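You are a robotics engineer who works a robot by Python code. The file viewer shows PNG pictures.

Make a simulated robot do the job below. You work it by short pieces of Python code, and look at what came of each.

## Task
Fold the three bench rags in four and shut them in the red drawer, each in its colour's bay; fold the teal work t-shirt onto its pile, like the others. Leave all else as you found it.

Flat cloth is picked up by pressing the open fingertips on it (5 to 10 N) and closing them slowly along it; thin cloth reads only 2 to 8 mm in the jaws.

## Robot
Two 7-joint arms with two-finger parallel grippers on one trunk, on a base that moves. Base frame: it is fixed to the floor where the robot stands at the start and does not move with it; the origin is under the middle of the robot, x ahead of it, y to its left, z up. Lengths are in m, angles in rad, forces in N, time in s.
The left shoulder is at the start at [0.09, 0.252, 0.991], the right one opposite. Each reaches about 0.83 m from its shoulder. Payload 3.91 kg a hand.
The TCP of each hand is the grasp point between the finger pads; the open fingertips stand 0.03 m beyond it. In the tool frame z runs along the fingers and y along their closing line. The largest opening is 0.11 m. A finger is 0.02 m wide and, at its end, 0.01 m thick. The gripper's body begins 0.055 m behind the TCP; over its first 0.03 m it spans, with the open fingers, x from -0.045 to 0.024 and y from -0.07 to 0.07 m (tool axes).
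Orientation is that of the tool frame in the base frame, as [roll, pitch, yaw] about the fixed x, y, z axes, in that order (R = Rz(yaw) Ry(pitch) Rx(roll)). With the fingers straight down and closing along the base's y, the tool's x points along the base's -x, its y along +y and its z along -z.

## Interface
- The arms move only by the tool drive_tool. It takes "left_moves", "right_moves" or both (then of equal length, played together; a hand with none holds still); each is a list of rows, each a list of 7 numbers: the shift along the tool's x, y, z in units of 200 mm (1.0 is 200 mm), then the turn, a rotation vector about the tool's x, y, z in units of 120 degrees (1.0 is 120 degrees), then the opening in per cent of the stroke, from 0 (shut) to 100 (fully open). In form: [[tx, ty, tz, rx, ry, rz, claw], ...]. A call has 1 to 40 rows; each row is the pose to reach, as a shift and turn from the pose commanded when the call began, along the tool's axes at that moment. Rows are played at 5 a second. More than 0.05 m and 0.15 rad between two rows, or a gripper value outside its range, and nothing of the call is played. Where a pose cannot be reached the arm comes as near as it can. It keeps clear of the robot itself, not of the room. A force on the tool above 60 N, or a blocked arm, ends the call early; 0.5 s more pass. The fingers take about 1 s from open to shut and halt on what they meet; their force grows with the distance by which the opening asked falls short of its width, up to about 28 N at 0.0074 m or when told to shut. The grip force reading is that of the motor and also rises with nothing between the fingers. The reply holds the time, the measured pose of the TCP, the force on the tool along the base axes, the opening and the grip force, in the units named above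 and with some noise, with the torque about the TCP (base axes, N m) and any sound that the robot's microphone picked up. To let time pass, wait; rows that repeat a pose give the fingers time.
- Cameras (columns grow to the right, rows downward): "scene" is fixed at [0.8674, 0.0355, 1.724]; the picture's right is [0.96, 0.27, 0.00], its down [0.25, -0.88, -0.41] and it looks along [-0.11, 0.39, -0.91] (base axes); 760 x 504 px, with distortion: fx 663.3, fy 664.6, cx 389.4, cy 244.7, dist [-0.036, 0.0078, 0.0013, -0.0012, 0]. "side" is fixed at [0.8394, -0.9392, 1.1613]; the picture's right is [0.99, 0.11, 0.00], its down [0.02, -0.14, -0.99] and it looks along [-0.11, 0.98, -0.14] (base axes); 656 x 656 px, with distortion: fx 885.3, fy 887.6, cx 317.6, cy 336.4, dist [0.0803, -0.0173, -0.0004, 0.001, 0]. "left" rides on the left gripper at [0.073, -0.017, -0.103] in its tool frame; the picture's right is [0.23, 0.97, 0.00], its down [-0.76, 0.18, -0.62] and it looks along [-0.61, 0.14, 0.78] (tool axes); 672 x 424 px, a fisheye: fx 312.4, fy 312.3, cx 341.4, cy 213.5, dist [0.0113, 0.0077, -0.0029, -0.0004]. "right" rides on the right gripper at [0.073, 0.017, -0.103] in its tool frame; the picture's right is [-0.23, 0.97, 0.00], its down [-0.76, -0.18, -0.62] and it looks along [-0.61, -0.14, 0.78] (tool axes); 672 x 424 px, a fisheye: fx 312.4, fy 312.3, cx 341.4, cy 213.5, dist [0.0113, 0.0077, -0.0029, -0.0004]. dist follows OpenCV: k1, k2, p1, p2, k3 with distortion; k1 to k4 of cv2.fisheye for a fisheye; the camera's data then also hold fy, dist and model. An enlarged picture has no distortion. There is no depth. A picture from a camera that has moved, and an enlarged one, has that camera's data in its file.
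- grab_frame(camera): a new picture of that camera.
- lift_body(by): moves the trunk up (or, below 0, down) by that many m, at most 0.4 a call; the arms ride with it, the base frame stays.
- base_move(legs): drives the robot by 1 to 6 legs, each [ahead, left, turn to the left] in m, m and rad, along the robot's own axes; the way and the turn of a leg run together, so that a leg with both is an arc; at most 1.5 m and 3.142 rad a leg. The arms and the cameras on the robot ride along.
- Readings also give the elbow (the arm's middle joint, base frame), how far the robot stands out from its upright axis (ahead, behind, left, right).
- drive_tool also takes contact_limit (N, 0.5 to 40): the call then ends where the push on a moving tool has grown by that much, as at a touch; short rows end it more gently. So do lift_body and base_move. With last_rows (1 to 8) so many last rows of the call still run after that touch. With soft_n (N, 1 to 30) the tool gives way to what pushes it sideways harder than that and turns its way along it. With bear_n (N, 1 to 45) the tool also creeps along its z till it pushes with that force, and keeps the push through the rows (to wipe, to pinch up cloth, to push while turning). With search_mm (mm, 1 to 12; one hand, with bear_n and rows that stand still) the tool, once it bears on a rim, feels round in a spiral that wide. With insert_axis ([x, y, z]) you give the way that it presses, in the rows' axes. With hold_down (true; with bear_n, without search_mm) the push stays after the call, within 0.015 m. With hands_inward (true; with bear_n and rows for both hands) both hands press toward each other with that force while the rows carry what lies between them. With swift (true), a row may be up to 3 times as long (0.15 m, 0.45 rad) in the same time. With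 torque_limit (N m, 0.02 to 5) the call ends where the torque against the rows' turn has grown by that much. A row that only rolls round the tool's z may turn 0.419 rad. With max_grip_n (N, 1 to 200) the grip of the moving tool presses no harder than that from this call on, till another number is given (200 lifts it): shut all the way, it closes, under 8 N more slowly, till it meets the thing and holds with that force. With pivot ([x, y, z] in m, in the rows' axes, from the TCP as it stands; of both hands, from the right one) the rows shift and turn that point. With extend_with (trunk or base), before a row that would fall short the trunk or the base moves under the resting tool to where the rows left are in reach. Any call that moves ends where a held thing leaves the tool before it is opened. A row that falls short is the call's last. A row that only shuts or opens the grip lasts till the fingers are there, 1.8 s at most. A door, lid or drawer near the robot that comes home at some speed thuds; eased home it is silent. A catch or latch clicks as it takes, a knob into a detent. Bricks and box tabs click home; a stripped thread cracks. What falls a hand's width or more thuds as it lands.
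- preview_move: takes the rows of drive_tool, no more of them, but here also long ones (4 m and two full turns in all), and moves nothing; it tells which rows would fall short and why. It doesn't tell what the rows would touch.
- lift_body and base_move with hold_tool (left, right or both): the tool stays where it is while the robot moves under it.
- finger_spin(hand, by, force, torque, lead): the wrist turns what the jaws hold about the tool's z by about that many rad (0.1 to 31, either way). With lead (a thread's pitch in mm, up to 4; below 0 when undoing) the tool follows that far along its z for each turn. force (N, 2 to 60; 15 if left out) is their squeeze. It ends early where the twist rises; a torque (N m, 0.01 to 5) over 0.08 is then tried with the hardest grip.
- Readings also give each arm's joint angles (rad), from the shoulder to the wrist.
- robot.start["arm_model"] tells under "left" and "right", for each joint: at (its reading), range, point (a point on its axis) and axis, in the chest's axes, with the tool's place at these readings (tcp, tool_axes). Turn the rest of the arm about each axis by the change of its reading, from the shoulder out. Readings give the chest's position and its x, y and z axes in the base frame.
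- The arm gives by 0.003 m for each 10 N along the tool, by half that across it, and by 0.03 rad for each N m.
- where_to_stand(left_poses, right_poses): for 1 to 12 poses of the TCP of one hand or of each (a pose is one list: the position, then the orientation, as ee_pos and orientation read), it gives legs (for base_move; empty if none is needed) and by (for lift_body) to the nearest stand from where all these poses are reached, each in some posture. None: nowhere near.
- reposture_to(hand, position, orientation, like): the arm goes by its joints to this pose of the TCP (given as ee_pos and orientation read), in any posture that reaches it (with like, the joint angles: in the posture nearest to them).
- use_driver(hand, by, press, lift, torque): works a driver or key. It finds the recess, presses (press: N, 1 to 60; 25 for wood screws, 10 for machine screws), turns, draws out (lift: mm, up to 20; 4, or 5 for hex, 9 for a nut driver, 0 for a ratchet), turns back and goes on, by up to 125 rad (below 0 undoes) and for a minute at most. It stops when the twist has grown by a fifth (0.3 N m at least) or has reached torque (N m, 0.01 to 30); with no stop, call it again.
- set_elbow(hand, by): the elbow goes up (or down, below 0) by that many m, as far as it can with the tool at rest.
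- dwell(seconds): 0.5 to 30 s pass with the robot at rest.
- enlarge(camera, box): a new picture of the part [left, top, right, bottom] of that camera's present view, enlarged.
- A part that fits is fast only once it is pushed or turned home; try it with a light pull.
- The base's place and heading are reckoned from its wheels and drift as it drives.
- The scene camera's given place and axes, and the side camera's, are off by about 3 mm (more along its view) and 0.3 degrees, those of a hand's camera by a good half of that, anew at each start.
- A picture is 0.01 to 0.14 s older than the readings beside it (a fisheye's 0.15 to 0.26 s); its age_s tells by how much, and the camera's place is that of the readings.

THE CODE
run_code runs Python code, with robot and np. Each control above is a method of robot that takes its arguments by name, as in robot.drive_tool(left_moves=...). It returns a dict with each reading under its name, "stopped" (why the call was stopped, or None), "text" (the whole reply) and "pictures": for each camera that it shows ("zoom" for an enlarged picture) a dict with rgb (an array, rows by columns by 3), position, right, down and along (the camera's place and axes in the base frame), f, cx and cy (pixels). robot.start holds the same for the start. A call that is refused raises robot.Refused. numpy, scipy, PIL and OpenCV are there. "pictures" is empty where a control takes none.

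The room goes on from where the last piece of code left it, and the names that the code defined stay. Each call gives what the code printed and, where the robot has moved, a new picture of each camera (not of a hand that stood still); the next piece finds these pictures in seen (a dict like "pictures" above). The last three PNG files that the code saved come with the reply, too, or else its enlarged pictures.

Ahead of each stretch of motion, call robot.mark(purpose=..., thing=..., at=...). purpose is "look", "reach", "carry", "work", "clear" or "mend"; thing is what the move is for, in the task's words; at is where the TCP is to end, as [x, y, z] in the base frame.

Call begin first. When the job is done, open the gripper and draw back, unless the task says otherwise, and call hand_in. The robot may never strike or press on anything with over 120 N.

Request:
begin()

```text
The code runs in /workdir/runs/start0.
clock: 0.0
left_ee_pos: [0.409, 0.4125, 0.8593]
left_orientation: [-3.142, -0.009, -3.14]
left_wrist_force: [0.0, 0.0, 0.0]
left_torque: [0.0, 0.0, 0.0]
left_width: 0.1099
left_finger_force: 0.1
left_joint angles: [1.278, 1.279, -0.312, 2.129, 1.559, -1.997, 0.695]
left_elbow: [0.1751, 0.5682, 0.925]
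right_ee_pos: [0.4992, 0.0013, 0.9631]
right_orientation: [-3.131, 0.002, 3.141]
right_wrist_force: [0.0, 0.0, 0.0]
right_torque: [0.0, 0.0, 0.0]
right_width: 0.1099
right_finger_force: 0.0
right_joint angles: [2.264, 0.122, -1.147, 1.503, -1.541, 2.016, -1.744]
right_elbow: [0.422, -0.266, 1.023]
trunk travel left (down, up): [-0.249, 0.265]
robot x, y, heading: [-0.0008, -0.0016, -0.006]
stands out: [0.54, 0.32, 0.64, 0.34]
chest position: [0.0735, -0.0, 1.0025]
chest axes: [[0.8065, 0.0, -0.5912], [0.0, 1.0, 0.0], [0.5912, 0.0, 0.8065]]
at 0 s; pictures: scene, right, left, side
```

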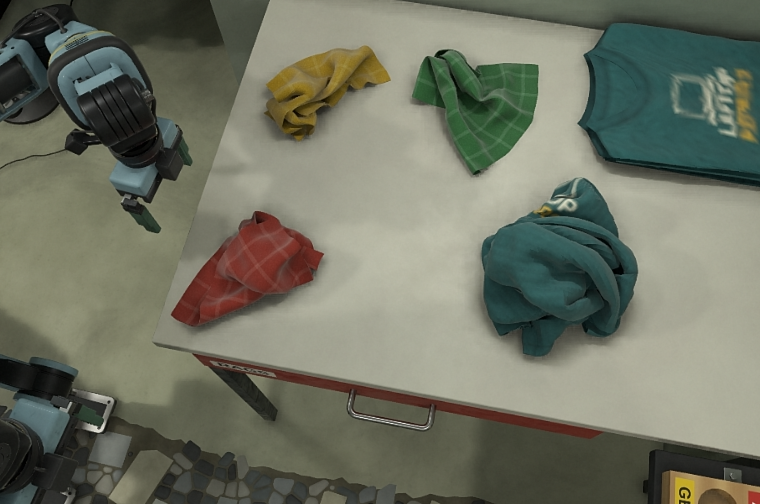

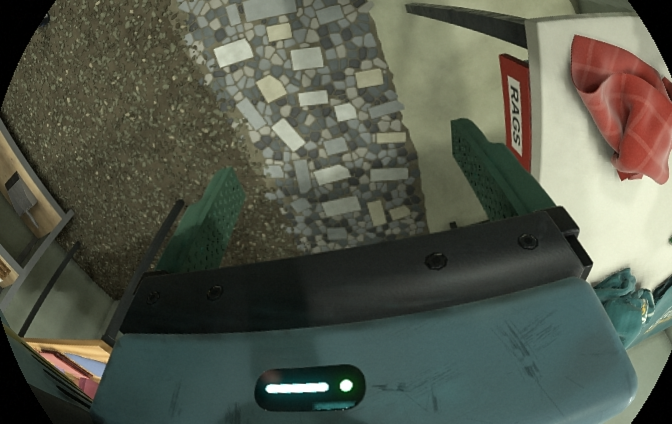

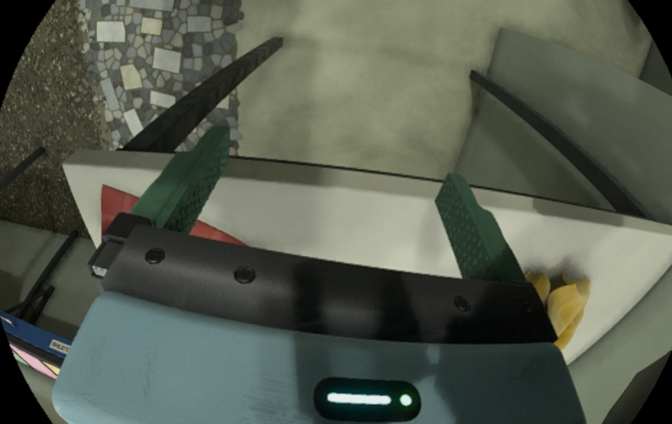

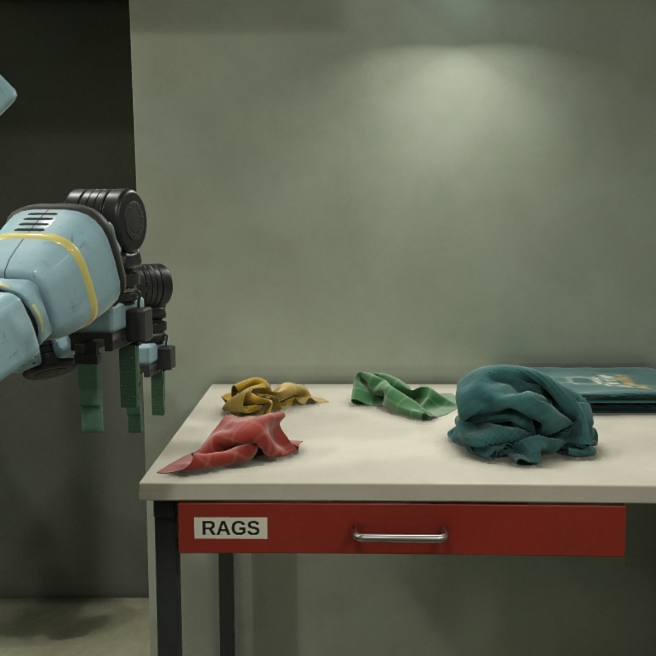

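```python
import json
s=robot.start
print(s.keys())
for k,v in s.items():
    if k not in('pictures','text'): print(k,v)
for c,p in s['pictures'].items():
    print(c,{k:(v if k!='rgb' else v.shape) for k,v in p.items()})
print([m for m in dir(robot) if not m.startswith('_')])
import os; print(os.listdir('.'))
```

```text
dict_keys(['stopped', 'text', 'clock', 'left_ee_pos', 'left_orientation', 'left_wrist_force', 'left_torque', 'left_width', 'left_finger_force', 'left_joint angles', 'left_elbow', 'right_ee_pos', 'right_orientation', 'right_wrist_force', 'right_torque', 'right_width', 'right_finger_force', 'right_joint angles', 'right_elbow', 'trunk travel left (down, up)', 'robot x, y, heading', 'stands out', 'chest position', 'chest axes', 'pictures', 'arm_model'])
stopped None
clock 0.0
left_ee_pos [0.409, 0.4125, 0.8593]
left_orientation [-3.142, -0.009, -3.14]
left_wrist_force [0.0, 0.0, 0.0]
left_torque [0.0, 0.0, 0.0]
left_width 0.1099
left_finger_force 0.1
left_joint angles [1.278, 1.279, -0.312, 2.129, 1.559, -1.997, 0.695]
left_elbow [0.1751, 0.5682, 0.925]
right_ee_pos [0.4992, 0.0013, 0.9631]
right_orientation [-3.131, 0.002, 3.141]
right_wrist_force [0.0, 0.0, 0.0]
right_torque [0.0, 0.0, 0.0]
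right_width 0.1099
right_finger_force 0.0
right_joint angles [2.264, 0.122, -1.147, 1.503, -1.541, 2.016, -1.744]
right_elbow [0.422, -0.266, 1.023]
trunk travel left (down, up) [-0.249, 0.265]
robot x, y, heading [-0.0008, -0.0016, -0.006]
stands out [0.54, 0.32, 0.64, 0.34]
chest position [0.0735, -0.0, 1.0025]
chest axes [[0.8065, 0.0, -0.5912], [0.0, 1.0, 0.0], [0.5912, 0.0, 0.8065]]
arm_model {'left': {'at': [1.27776, 1.2802, -0.31172, 2.12895, 1.55945, -1.99718, 0.69516], 'range': [[-1.15192, 2.96706], [-0.40143, 2.56563], [-2.56563, 2.56563], [0.03491, 2.51327], [-2.86234, 2.86234], [-2.00713, 2.00713], [-3.00197, 3.00197]], 'point': [[0.02, 0.182, 0.0], [0.02, 0.252, 0.0], [0.0474, 0.3477, -0.0083], [0.128, 0.5682, -0.0028], [0.1759, 0.534, 0.0815], [0.2442, 0.4124, 0.237], [0.2763, 0.4124, 0.1924]], 'axis': [[0.0, -1.0, 0.0], [0.2889, 0.0, 0.9574], [-0.2744, -0.9581, 0.0828], [0.7844, -0.2728, -0.5571], [-0.3266, 0.5819, -0.7448], [-0.5183, -0.7692, -0.3737], [-0.5844, -0.0004, 0.8114]], 'slides': [False, False, False, False, False, False, False], 'tcp': [0.3552, 0.4125, 0.0829], 'tool_axes': [[-0.8114, -0.002, -0.5844], [-0.0019, 1.0, -0.0009], [0.5844, 0.0004, -0.8114]]}, 'right': {'at': [2.26282, 0.12305, -1.14633, 1.5029, -1.54147, 2.01498, -1.74428], 'range': [[-1.15192, 2.96706], [-0.40143, 2.56563], [-2.56563, 2.56563], [0.03491, 2.51327], [-2.86234, 2.86234], [-2.00713, 2.00713], [-3.00197, 3.00197]], 'point': [[0.02, -0.182, 0.0], [0.02, -0.252, 0.0], [0.0963, -0.2643, 0.0632], [0.269, -0.2657, 0.2224], [0.28, -0.1834, 0.2829], [0.254, 0.0034, 0.3729], [0.2866, 0.0028, 0.3286]], 'axis': [[0.0, -1.0, 0.0], [0.6381, 0.0, -0.7699], [0.7641, -0.1227, 0.6333], [-0.6204, -0.4088, 0.6693], [-0.1245, 0.8939, 0.4306], [-0.7922, 0.1717, -0.5856], [0.593, -0.0104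, -0.8052]], 'slides': [False, False, False, False, False, False, False], 'tcp': [0.3666, 0.0014, 0.2199], 'tool_axes': [[-0.8052, -0.0009, -0.593], [0.0055, 0.9999, -0.0089], [0.593, -0.0104, -0.8052]]}}
scene {'position': array([0.8674, 0.0355, 1.724 ]), 'right': array([0.9616, 0.2743, 0.    ]), 'down': array([ 0.2503, -0.8777, -0.4087]), 'along': array([-0.1121,  0.393 , -0.9127]), 'f': 663.3, 'cx': 389.4, 'cy': 244.7, 'fy': 664.6, 'dist': array([-0.036 ,  0.0078,  0.0013, -0.0012,  0.    ]), 'model': 'radial', 'age_s': 0.039, 'rgb': (504, 760, 3)}
right {'position': array([0.4272, 0.0198, 1.0657]), 'right': array([ 0.2266,  0.974 , -0.0102]), 'down': array([ 0.7612, -0.1706,  0.6257]), 'along': array([ 0.6077, -0.1495, -0.78  ]), 'f': 312.4, 'cx': 341.4, 'cy': 213.5, 'fy': 312.3, 'dist': array([ 0.0113,  0.0077, -0.0029, -0.0004]), 'model': 'fisheye', 'age_s': 0.23, 'rgb': (424, 672, 3)}
left {'position': array([0.3367, 0.3956, 0.9627]), 'right': array([-0.2289,  0.9735,  0.0023]), 'down': array([0.7673, 0.1789, 0.6158]), 'along': array([ 0.5991,  0.1426, -0.7879]), 'f': 312.4, 'cx': 341.4, 'cy': 213.5, 'fy': 312.3, 'dist': array([ 0.0113,  0.0077, -0.0029, -0.0004]), 'model': 'fisheye', 'age_s': 0.174, 'rgb': (424, 672, 3)}
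side {'position': array([ 0.8394, -0.9392,  1.1613]), 'right': array([0.9936, 0.1132, 0.    ]), 'down': array([ 0.016 , -0.1404, -0.99  ]), 'along': array([-0.1121,  0.9836, -0.1413]), 'f': 885.3, 'cx': 317.6, 'cy': 336.4, 'fy': 887.6, 'dist': array([ 0.0803, -0.0173, -0.0004,  0.001 ,  0.    ]), 'model': 'radial', 'age_s': 0.035, 'rgb': (656, 656, 3)}
['Refused', 'start']
['now.json', '.link', '.new', '.mark', '.shown', 'printed.txt', 'pics']
at 0 s; pictures: none, as the robot has not moved
```

```python
import cv2
from PIL import Image
from scipy.spatial.transform import Rotation as Rot
np.set_printoptions(precision=4,suppress=True,linewidth=160)
def ray(p,uv):
    uv=np.array(uv,float).reshape(-1,1,2)
    K=np.array([[p['f'],0,p['cx']],[0,p.get('fy',p['f']),p['cy']],[0,0,1]])
    if p.get('model')=='fisheye': n=cv2.fisheye.undistortPoints(uv,K,np.array(p['dist']))
    elif 'dist' in p: n=cv2.undistortPoints(uv,K,np.array(p['dist']))
    else: n=cv2.undistortPoints(uv,K,None)
    n=n.reshape(-1,2)
    d=n[:,:1]*p['right']+n[:,1:]*p['down']+p['along']
    return d/np.linalg.norm(d,axis=1,keepdims=True)
def onz(p,uv,z):
    d=ray(p,uv); o=np.array(p['position']); t=(z-o[2])/d[:,2]
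    r=o+d*t[:,None]
    return r[0] if np.array(uv).ndim==1 else r
def proj(p,X):
    X=np.array(X,float).reshape(-1,3)-p['position']
    c=np.stack([X@p['right'],X@p['down'],X@p['along']],1)
    K=np.array([[p['f'],0,p['cx']],[0,p.get('fy',p['f']),p['cy']],[0,0,1]])
    if p.get('model')=='fisheye':
        r=np.hypot(c[:,0],c[:,1])+1e-9; th=np.arctan2(r,c[:,2]); k=p['dist']
        td=th*(1+k[0]*th**2+k[1]*th**4+k[2]*th**6+k[3]*th**8)
        return np.stack([K[0,0]*td*c[:,0]/r+K[0,2],K[1,1]*td*c[:,1]/r+K[1,2]],1)
    u,_=cv2.projectPoints(c.reshape(-1,1,3),np.zeros(3),np.zeros(3),K,np.array(p.get('dist',np.zeros(5)),float))
    return u.reshape(-1,2)
def tri(*obs):
    A=np.zeros((3,3));b=np.zeros(3);L=[]
    for p,uv in obs:
        d=ray(p,uv)[0];o=np.array(p['position']);M=np.eye(3)-np.outer(d,d);A+=M;b+=M@o;L.append((o,M))
    x=np.linalg.solve(A,b)
    return x,[round(float(np.linalg.norm(M@(x-o))),4) for o,M in L]
P0=robot.start['pictures']
sc=P0['scene'];sd=P0['side']
print(tri((sc,(153,342)),(sd,(140,484))))
print(tri((sc,(172,316)),(sd,(158,472))))
print(tri((sc,(389,79)),(sd,(328,401))))
print(tri((sc,(599,436)),(sd,(625,556))))
print(tri((sc,(351,412)),(sd,(357,537))))
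print(tri((sc,(428,429)),(sd,(443,539))))
r=robot.enlarge(camera='scene',box=[530,0,760,210])
print(r.keys(), {k:(v if k!='rgb' else v.shape) for k,v in r['pictures']['zoom'].items()})
r=robot.enlarge(camera='scene',box=[450,160,680,380])
r=robot.enlarge(camera='side',box=[420,320,656,500])
```

```text
(array([0.4665, 0.1946, 0.7925]), [0.0006, 0.0006])
(array([0.4789, 0.2377, 0.7966]), [0.0005, 0.0005])
(array([0.6675, 0.7378, 0.7944]), [0.0011, 0.0011])
(array([1.1269, 0.2614, 0.697 ]), [0.0058, 0.0058])
(array([0.7643, 0.1877, 0.7324]), [0.0009, 0.0009])
(array([0.8784, 0.1952, 0.7322]), [0.0022, 0.0022])
dict_keys(['stopped', 'text', '2.36 times; it has an f, cx and cy of its own', 'pictures']) {'position': array([0.8674, 0.0355, 1.724 ]), 'right': array([0.9616, 0.2743, 0.    ]), 'down': array([ 0.2503, -0.8777, -0.4087]), 'along': array([-0.1121,  0.393 , -0.9127]), 'f': 1562.9, 'cx': -182.7, 'cy': 586.4, 'age_s': 0.039, 'rgb': (505, 760, 3)}
at 0 s; pictures: 002_zoom.png, 003_zoom.png, 004_zoom.png
```

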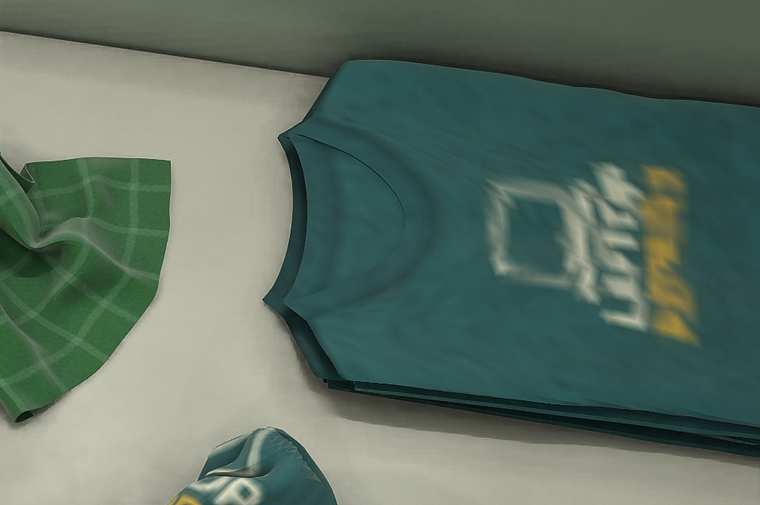

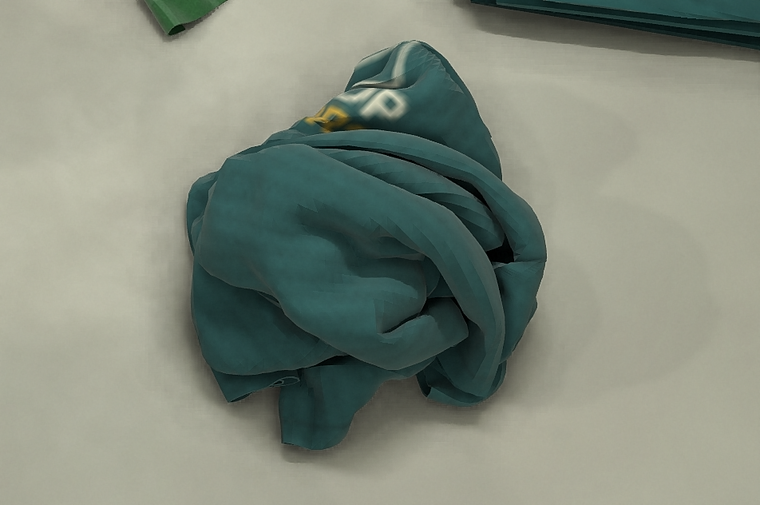

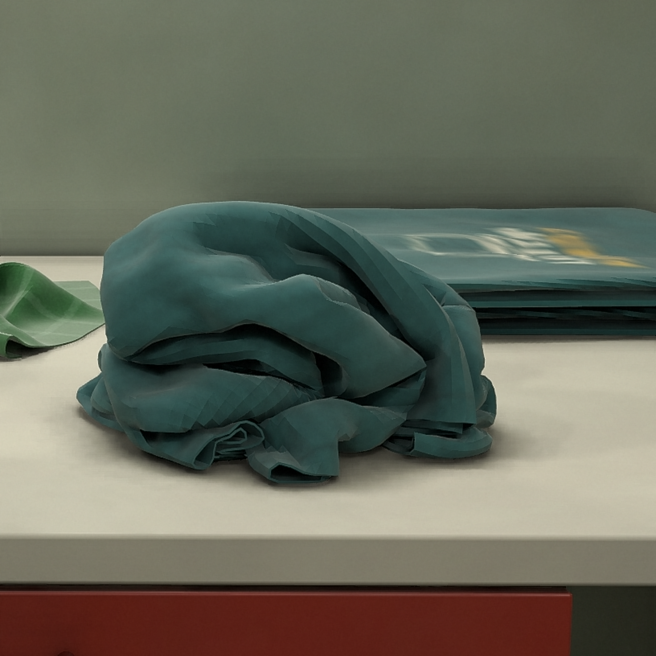

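```python
ZT=0.793
def topview(p,x0,x1,y0,y1,z=None,res=1000,name='top.png',grid=0.05,marks=()):
    z=ZT if z is None else z
    W=int((x1-x0)*res);H=int((y1-y0)*res)
    xs=x0+(np.arange(W)+.5)/res; ys=y1-(np.arange(H)+.5)/res
    X,Y=np.meshgrid(xs,ys)
    uv=proj(p,np.stack([X.ravel(),Y.ravel(),np.full(X.size,z)],1)).astype(np.float32)
    im=cv2.remap(p['rgb'],uv[:,0].reshape(H,W),uv[:,1].reshape(H,W),cv2.INTER_CUBIC)
    im=np.clip((im/255.)**0.8*255*1.1,0,255).astype(np.uint8)
    raw=im.copy()
    if grid:
        ov=im.copy()
        for x in np.arange(np.ceil(x0/grid)*grid,x1,grid):
            u=int((x-x0)*res);cv2.line(ov,(u,0),(u,H),(255,255,255),1)
        for y in np.arange(np.ceil(y0/grid)*grid,y1,grid):
            v=int((y1-y)*res);cv2.line(ov,(0,v),(W,v),(255,255,255),1)
        im=cv2.addWeighted(ov,.25,im,.75,0)
        for x in np.arange(np.ceil(x0/grid)*grid,x1,grid):
            cv2.putText(im,'%.2f'%x,(int((x-x0)*res)-14,12),0,.38,(255,255,0),1)
        for y in np.arange(np.ceil(y0/grid)*grid,y1,grid):
            cv2.putText(im,'%.2f'%y,(0,int((y1-y)*res)+4),0,.38,(255,255,0),1)
    for m in marks:
        cv2.circle(im,(int((m[0]-x0)*res),int((y1-m[1])*res)),4,(255,0,255),1)
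    if name: Image.fromarray(im).save(name)
    return raw
topview(sc,0.3,1.5,0.05,1.1,res=900)
for uv in [(153,342),(268,0),(400,0),(600,29),(759,457),(600,431)]: print(uv,onz(sc,uv,ZT))
```

```text
(153, 342) [0.4661 0.1944 0.793 ]
(268, 0) [0.4003 0.8525 0.793 ]
(400, 0) [0.636  0.9193 0.793 ]
(600, 29) [1.0039 0.9543 0.793 ]
(759, 457) [1.3245 0.2709 0.793 ]
(600, 431) [1.1082 0.2468 0.793 ]
at 0 s; pictures: top.png
```

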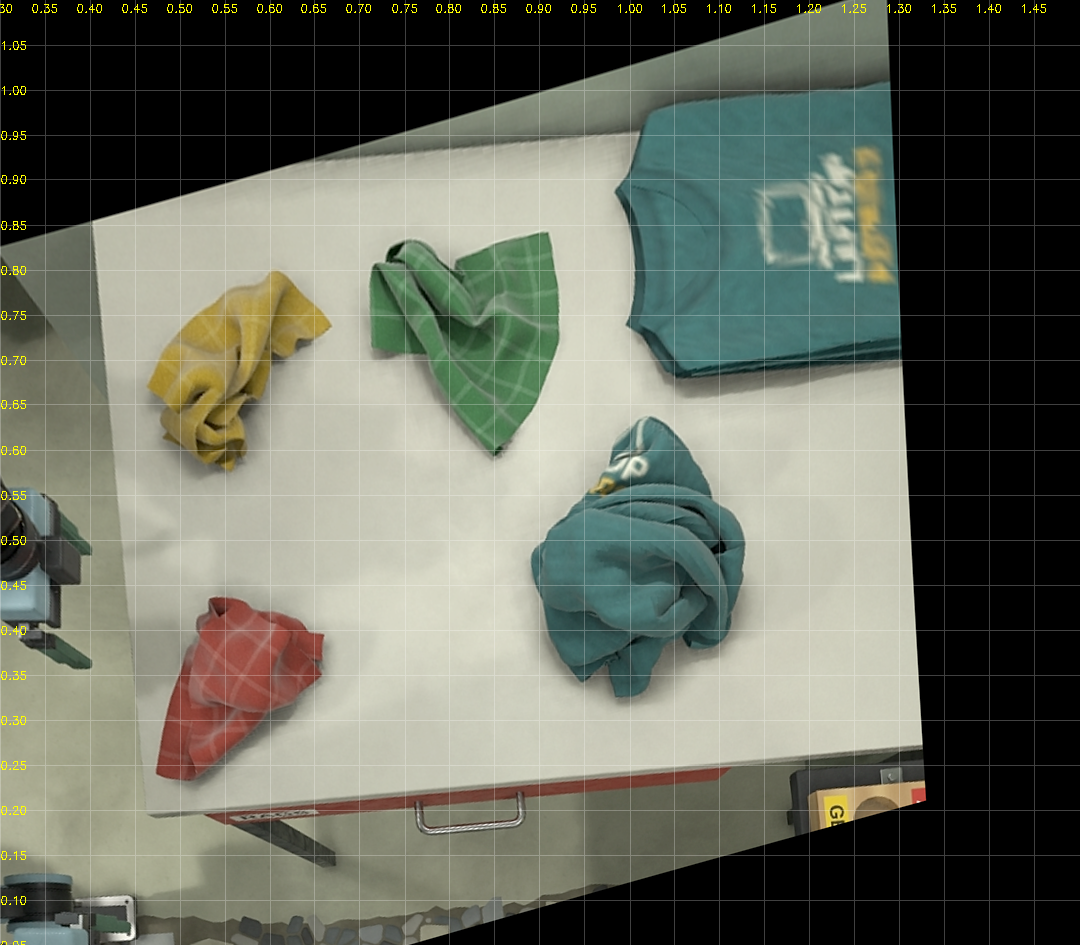

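```python
def big(p,name,k=2,g=0.7,box=None):
    im=p['rgb']
    if box: im=im[box[1]:box[3],box[0]:box[2]]
    im=cv2.resize(im,None,fx=k,fy=k,interpolation=cv2.INTER_CUBIC)
    Image.fromarray(np.clip((im/255.)**g*255,0,255).astype(np.uint8)).save(name)
big(P0['right'],'r.png');big(P0['left'],'l.png');big(sc,'s.png',1.8)
```

```text
at 0 s; pictures: r.png, l.png, s.png
```

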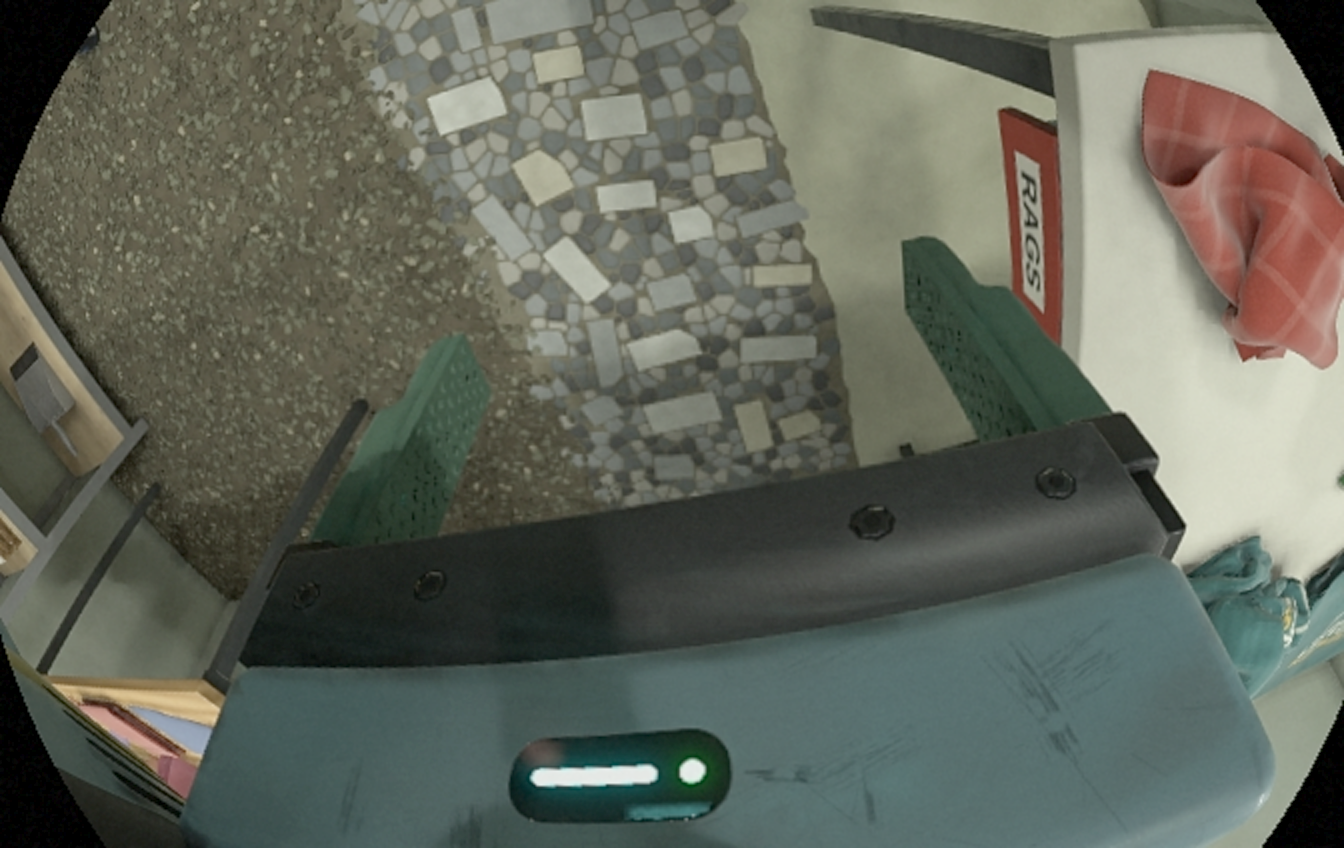

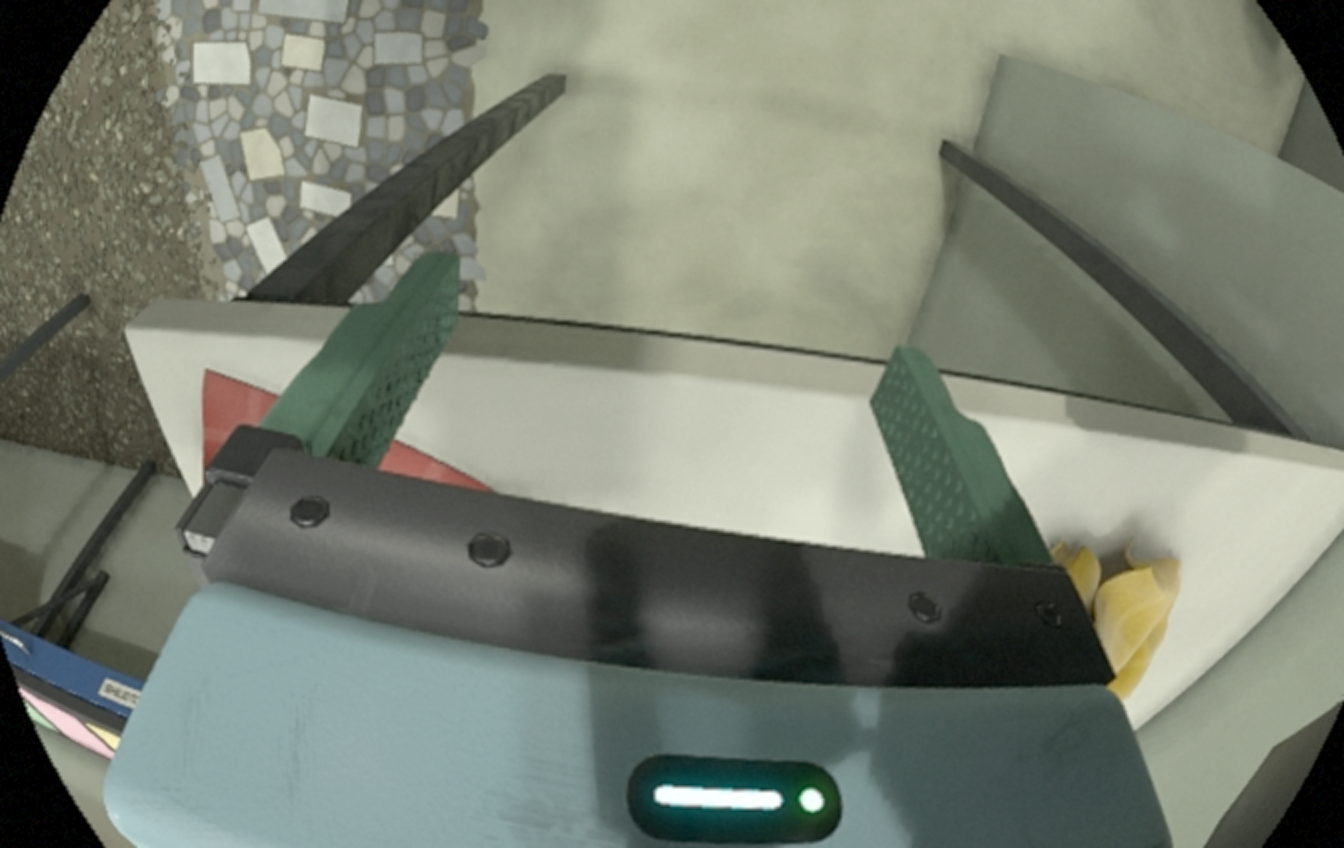

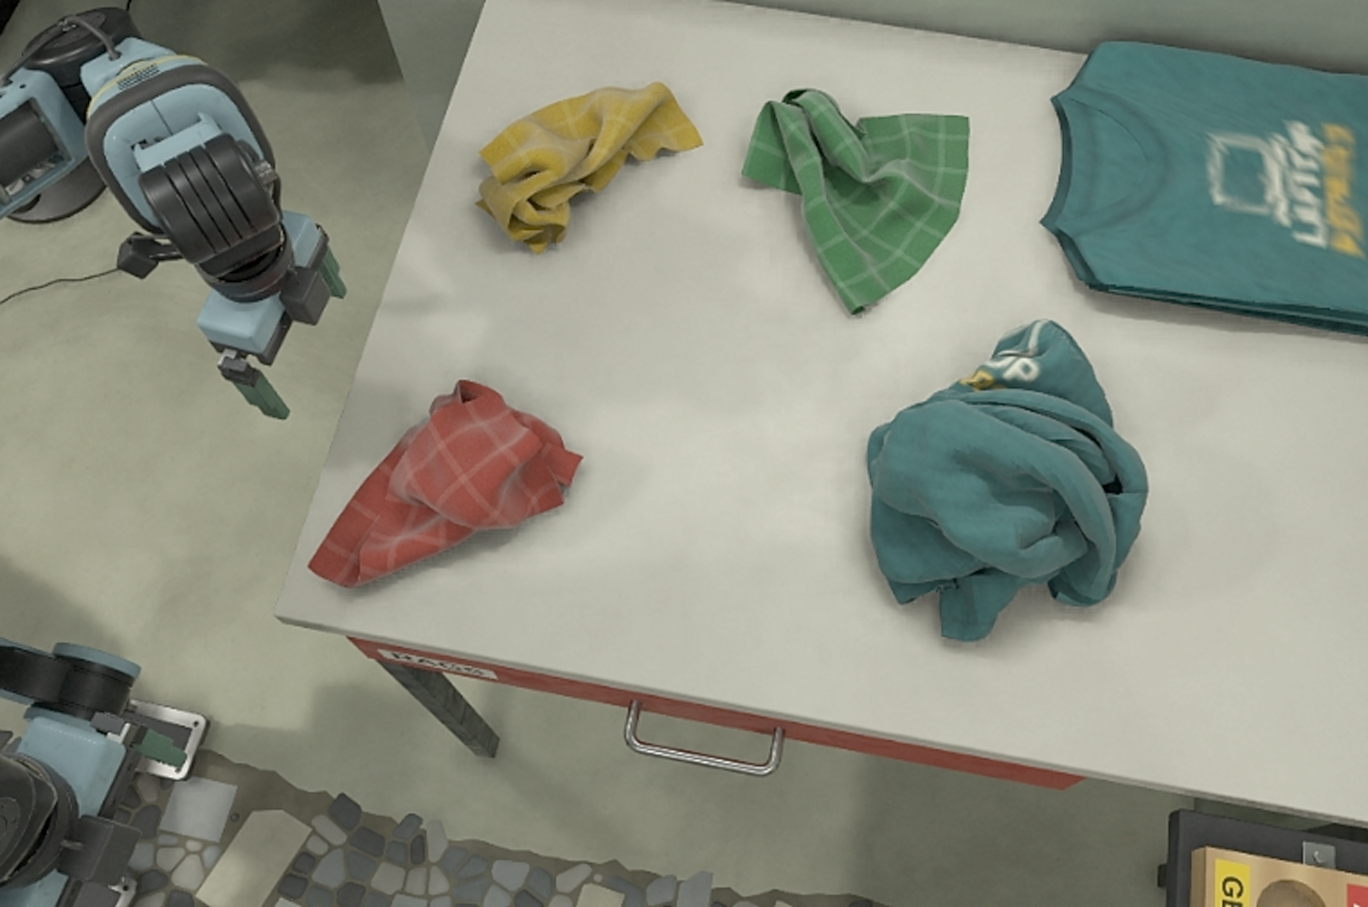

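```python
pr=P0['right'];pl=P0['left']
for n,uv in [('shelf leg',(72,213)),('t leg',(181,201)),('t leg2',(78,243)),('bench leg',(408,7)),('thing',(453,223)),('wall',(118,300)),('blue',(45,20))]: print(n,onz(pr,uv,0))
for n,uv in [('leg',(43,150)),('leg2',(75,233)),('bench leg',(280,39)),('bench leg2',(471,73)),('wall',(501,28))]: print(n,onz(pl,uv,0))
for z in (0,.1,.2,.3,.4,.5): print(z,onz(sc,(650,452),z),onz(sc,(647,503),z))
topview(pr,-0.5,3,-2,1.2,z=0,res=280,grid=.25,name='fl.png');
r=robot.enlarge(camera='scene',box=[600,400,760,504])
```

```text
shelf leg [ 0.9071 -1.731   0.    ]
t leg [ 1.0215 -0.8965  0.    ]
t leg2 [ 1.123  -1.9069  0.    ]
bench leg [0.4833 0.2132 0.    ]
thing [1.4265 0.3101 0.    ]
wall [ 1.708  -2.0351  0.    ]
blue [-0.0256 -1.16    0.    ]
leg [ 1.019  -0.8665  0.    ]
leg2 [ 1.5341 -0.826   0.    ]
bench leg [0.4723 0.2432 0.    ]
bench leg2 [0.4219 0.8418 0.    ]
wall [0.2447 0.885  0.    ]
0 [1.4437 0.4095 0.    ] [1.4519 0.2868 0.    ]
0.1 [1.4103 0.3878 0.1   ] [1.418  0.2722 0.1   ]
0.2 [1.3769 0.3662 0.2   ] [1.3841 0.2577 0.2   ]
0.3 [1.3434 0.3445 0.3   ] [1.3502 0.2431 0.3   ]
0.4 [1.31   0.3228 0.4   ] [1.3163 0.2285 0.4   ]
0.5 [1.2766 0.3011 0.5   ] [1.2824 0.2139 0.5   ]
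at 0 s; pictures: fl.png
```

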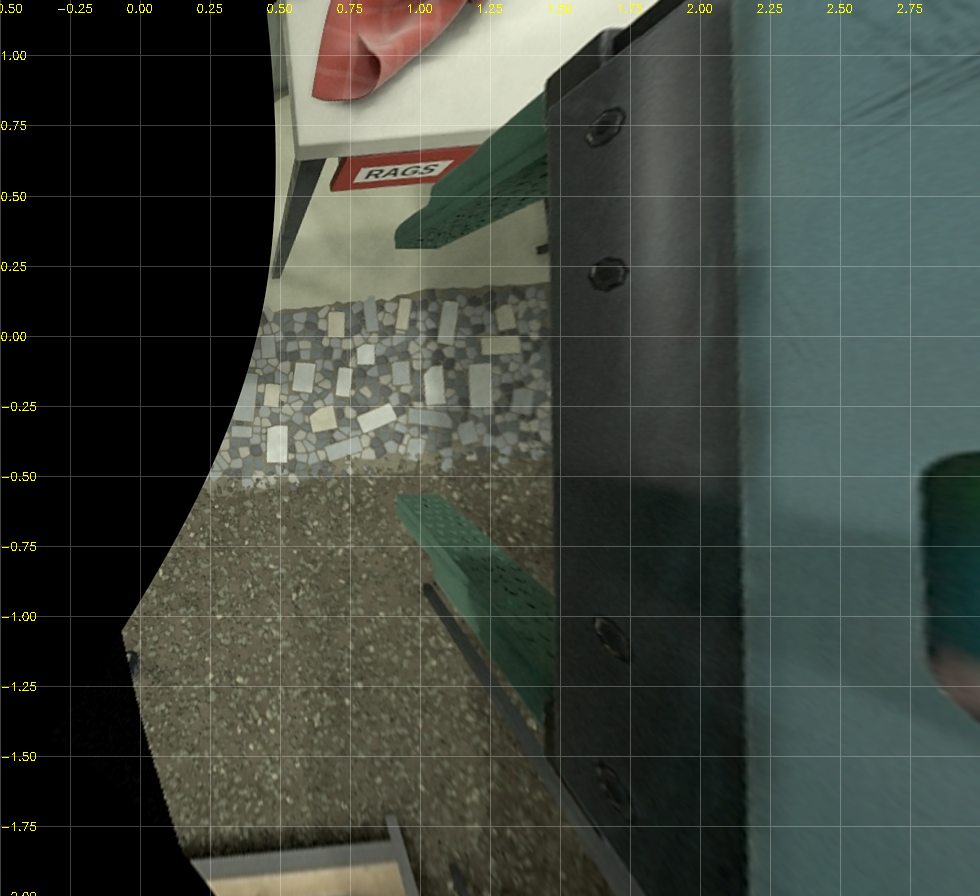

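```python
Z={}
def zoom(cam,box,name=None,g=0.75):
    r=robot.enlarge(camera=cam,box=[int(b) for b in box]); p=r['pictures']['zoom']
    if name:
        Z[name]=p
        Image.fromarray(np.clip((p['rgb']/255.)**g*255*1.05,0,255).astype(np.uint8)).save(name+'.png')
    return p
zoom('scene',[160,200,340,335],'red');zoom('scene',[250,35,400,150],'yel');zoom('scene',[385,40,565,185],'grn');
```

```text
at 0 s; pictures: red.png, yel.png, grn.png
```

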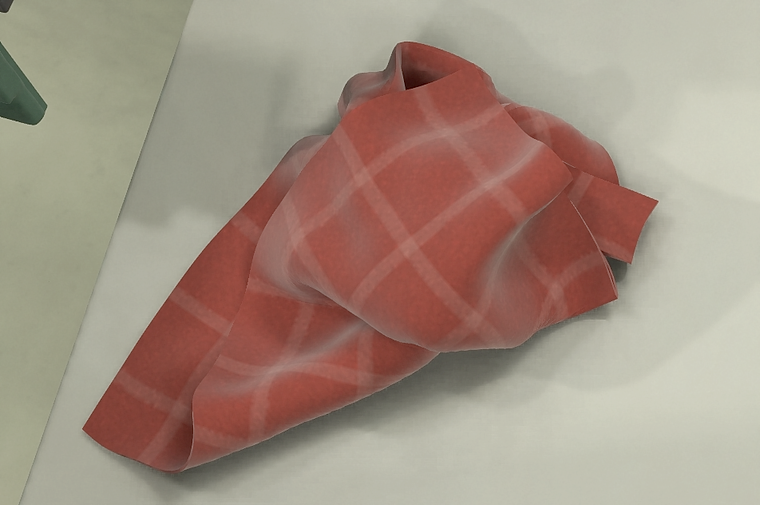

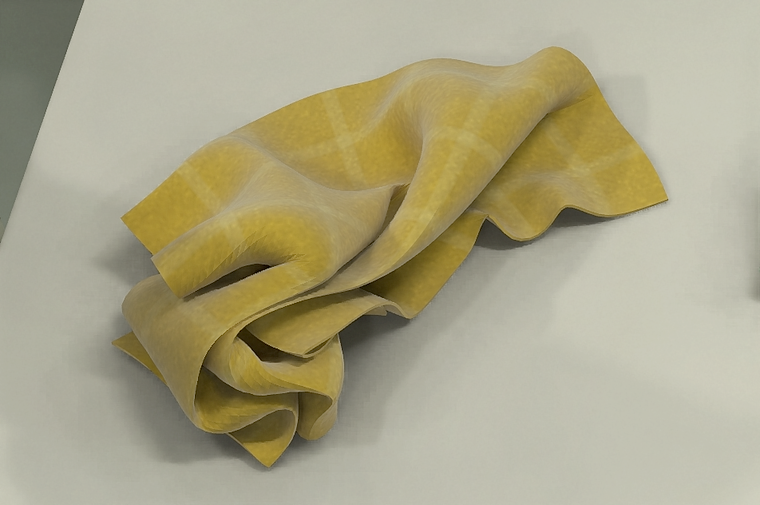

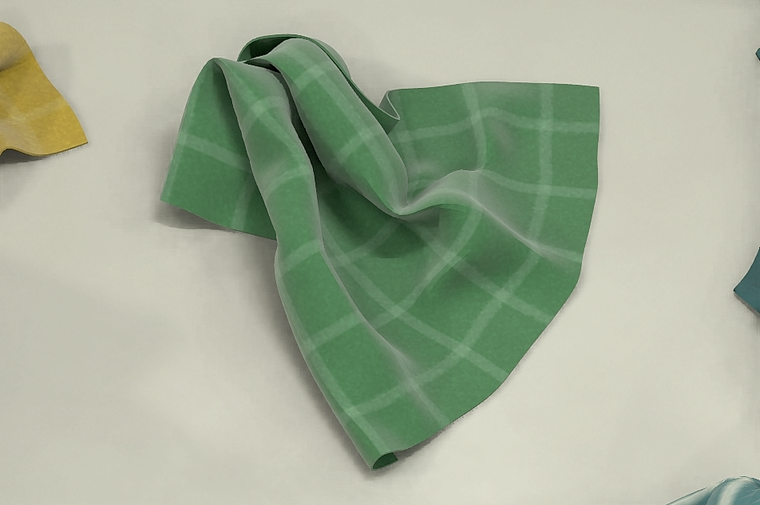

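```python
zoom('side',[150,380,310,490],'reds');zoom('side',[210,345,340,440],'yels');zoom('side',[340,340,470,440],'grns');
```

```text
at 0 s; pictures: reds.png, yels.png, grns.png
```

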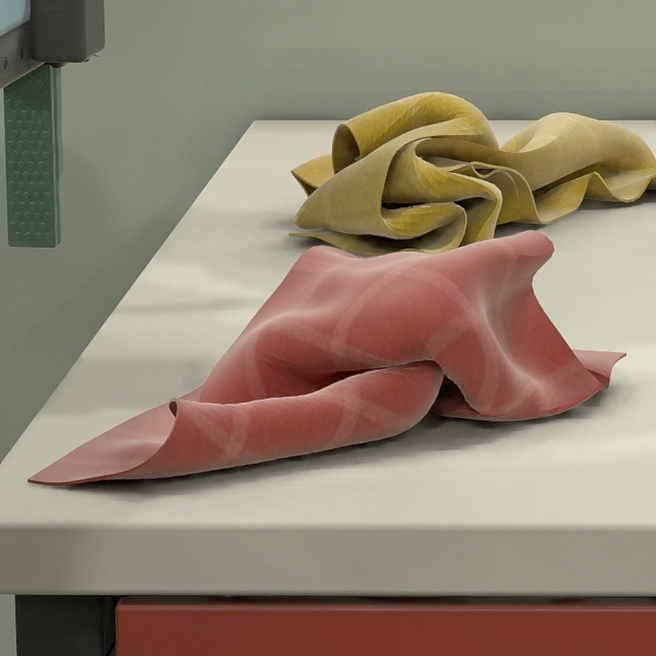

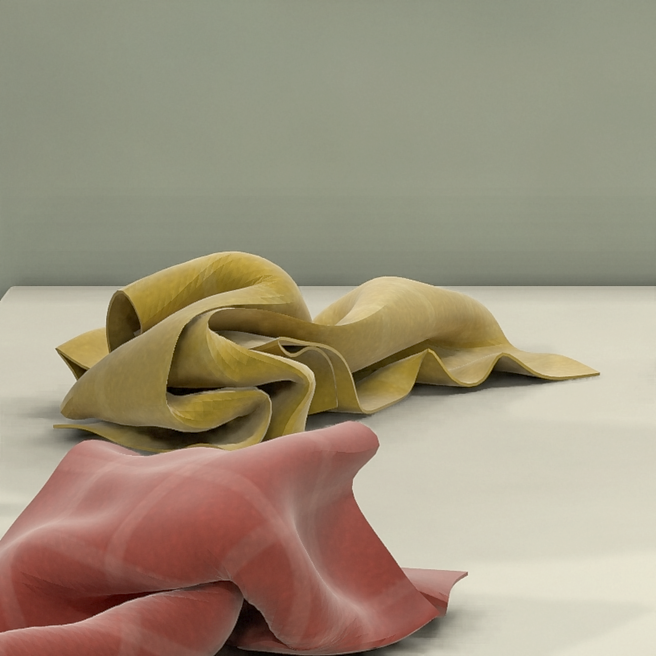

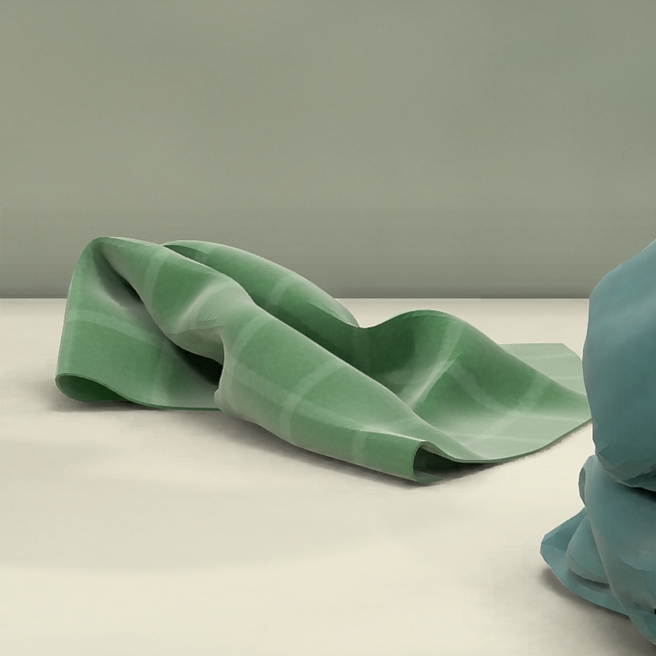

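```python
from scipy.spatial.transform import Slerp
from scipy.optimize import least_squares
from scipy.interpolate import PchipInterpolator
TH=0.0893; O=np.array([0.4661,0.1944,0.])
RB=Rot.from_euler('z',TH).as_matrix()
def W2B(p): return (np.array(p,float)-O)@RB          # fixed-camera frame -> bench (u,v,z)
def B2W(q): return np.array(q,float)@RB.T+O
def camB(p):   # fixed camera in bench frame
    q=dict(p); q['position']=W2B(p['position'])
    for k in('right','down','along'): q[k]=np.array(p[k])@RB
    return q
AM=robot.start['arm_model']
def fk(h,q):
    m=AM[h];R=np.eye(3);t=np.zeros(3);pts=[]
    for i in range(7):
        a=np.array(m['axis'][i]);a=a/np.linalg.norm(a);p=np.array(m['point'][i])
        pts.append(R@p+t)
        Ri=Rot.from_rotvec(a*(q[i]-m['at'][i])).as_matrix()
        t=t+R@(p-Ri@p);R=R@Ri
    return R@np.array(m['tcp'])+t,R@np.array(m['tool_axes']).T,pts
S=robot.start
for h in('left','right'):
    p,R,pts=fk(h,S[h+'_joint angles']);C=np.array(S['chest axes']).T
    print(C@p+S['chest position'],S[h+'_ee_pos']);print(C@R);print([C@x+S['chest position'] for x in pts])
print(W2B([0,0,0]),camB(sc)['position'],camB(sd)['position'])
scB=camB(sc)
topview(scB,-0.1,1.0,-0.1,0.8,res=1000)
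zoom('side',[0,0,200,200],'hd');
```

```text
[0.4092 0.4122 0.8592] [0.409, 0.4125, 0.8593]
[[-0.9999 -0.0013 -0.008 ]
 [-0.0012  1.     -0.0003]
 [ 0.008  -0.0003 -0.9999]]
[array([0.0896, 0.182 , 0.9907]), array([0.0896, 0.252 , 0.9907]), array([0.1069, 0.3477, 0.9677]), array([0.1753, 0.5681, 0.9243]), array([0.2638, 0.5338, 0.964 ]), array([0.4107, 0.4122, 1.0491]), array([0.4102, 0.4122, 0.9942])]
[0.4988 0.0016 0.9634] [0.4992, 0.0013, 0.9631]
[[-1.     -0.0018  0.0028]
 [-0.0019  0.9999 -0.0121]
 [-0.0028 -0.0121 -1.    ]]
[array([ 0.0896, -0.182 ,  0.9907]), array([ 0.0896, -0.252 ,  0.9907]), array([ 0.1885, -0.2642,  0.9967]), array([ 0.4219, -0.2653,  1.0232]), array([ 0.4664, -0.183 ,  1.0655]), array([0.4983, 0.0039, 1.1533]), array([0.4985, 0.0032, 1.0983])]
[-0.4816 -0.1521  0.    ] [ 0.3855 -0.1941  1.724 ] [ 0.2707 -1.1624  1.1613]
at 0 s; pictures: top.png, hd.png
```

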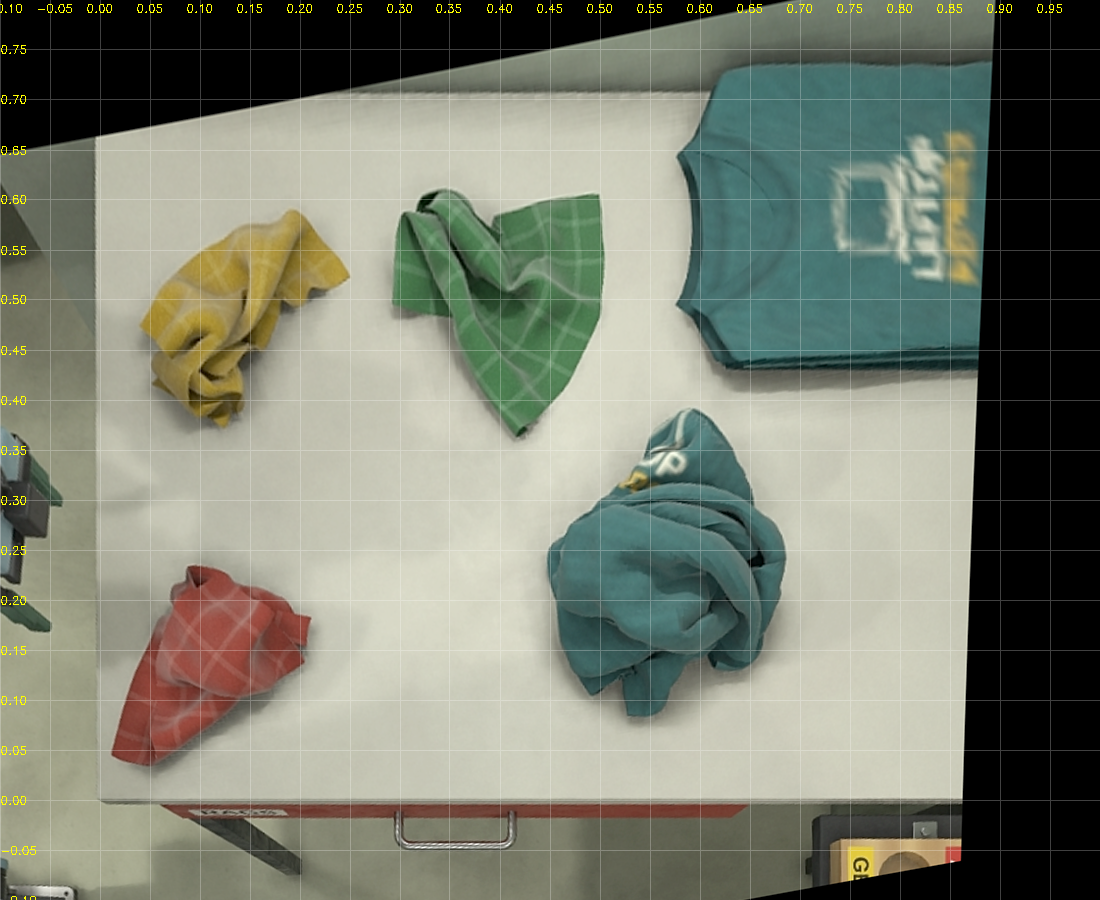

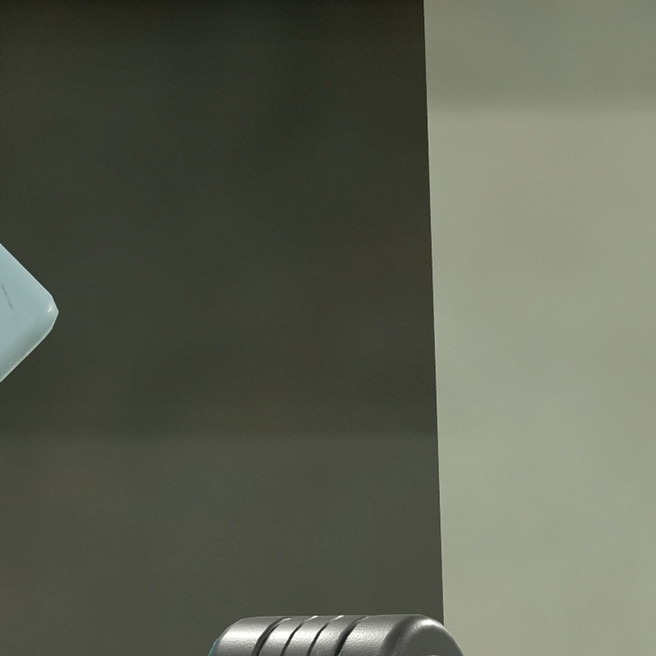

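```python
def show(r,keys=('left_ee_pos','right_ee_pos','robot x, y, heading','stands out','chest position','chest axes','trunk travel left (down, up)','stopped')):
    for k in keys: print(k,r.get(k))
def arc(S,tx,ty,th):
    x,y,h=S['robot x, y, heading'];d=(th-h+np.pi)%(2*np.pi)-np.pi
    c=np.array([tx-x,ty-y]);a=-(h+d/2);k=1 if abs(d)<1e-6 else (d/2)/np.sin(d/2)
    return [float(k*(c[0]*np.cos(a)-c[1]*np.sin(a))),float(k*(c[0]*np.sin(a)+c[1]*np.cos(a))),float(d)]
t=B2W([0.12,-0.44,0])
robot.mark(purpose='reach',thing='red bench rag',at=[0.58,0.26,1.06])
S=robot.lift_body(by=0.10);show(S)
leg=arc(S,t[0],t[1],TH+np.pi/2);print(t,leg)
S=robot.base_move(legs=[leg]);print(S['text'])
```

```text
left_ee_pos [0.409, 0.4127, 0.9581]
right_ee_pos [0.499, 0.0014, 1.0618]
robot x, y, heading [-0.0008, -0.0016, -0.006]
stands out [0.54, 0.31, 0.64, 0.34]
chest position [0.0562, 0.0001, 1.0968]
chest axes [[0.8598, 0.0, -0.5107], [0.0, 1.0, -0.0001], [0.5107, 0.0, 0.8598]]
trunk travel left (down, up) [-0.349, 0.165]
stopped None
[ 0.6249 -0.2331  0.    ] [0.28504620116194707, -0.6948378225881005, 1.6660963267948965]
clock: 8.2
left_ee_pos: [0.1767, 0.1257, 0.9594]
left_orientation: [3.141, -0.009, -1.44]
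left_wrist_force: [0.1, 0.2, 0.4]
left_torque: [-0.02, 0.0, 0.0]
left_width: 0.1099
left_finger_force: 0.0
left_joint angles: [1.3, 1.25, -0.421, 2.07, 1.543, -2.009, 0.679]
left_elbow: [0.056, -0.1271, 1.021]
right_ee_pos: [0.5732, 0.2678, 1.0633]
right_orientation: [-3.131, 0.0, -1.44]
right_wrist_force: [0.3, -0.1, 0.0]
right_torque: [0.02, 0.03, 0.0]
right_width: 0.1099
right_finger_force: 0.0
right_joint angles: [2.222, 0.124, -1.21, 1.424, -1.51, 1.969, -1.812]
right_elbow: [0.8491, 0.2071, 1.135]
trunk travel left (down, up): [-0.351, 0.164]
robot x, y, heading: [0.6365, -0.2276, 1.698]
stands out: [0.54, 0.31, 0.64, 0.34]
chest position: [0.631, -0.1716, 1.0968]
chest axes: [[-0.1102, 0.8527, -0.5106], [-0.9918, -0.1276, 0.0009], [-0.0645, 0.5066, 0.8598]]
cut short: leg 1
at 8 s; pictures: scene, right, left, side
```

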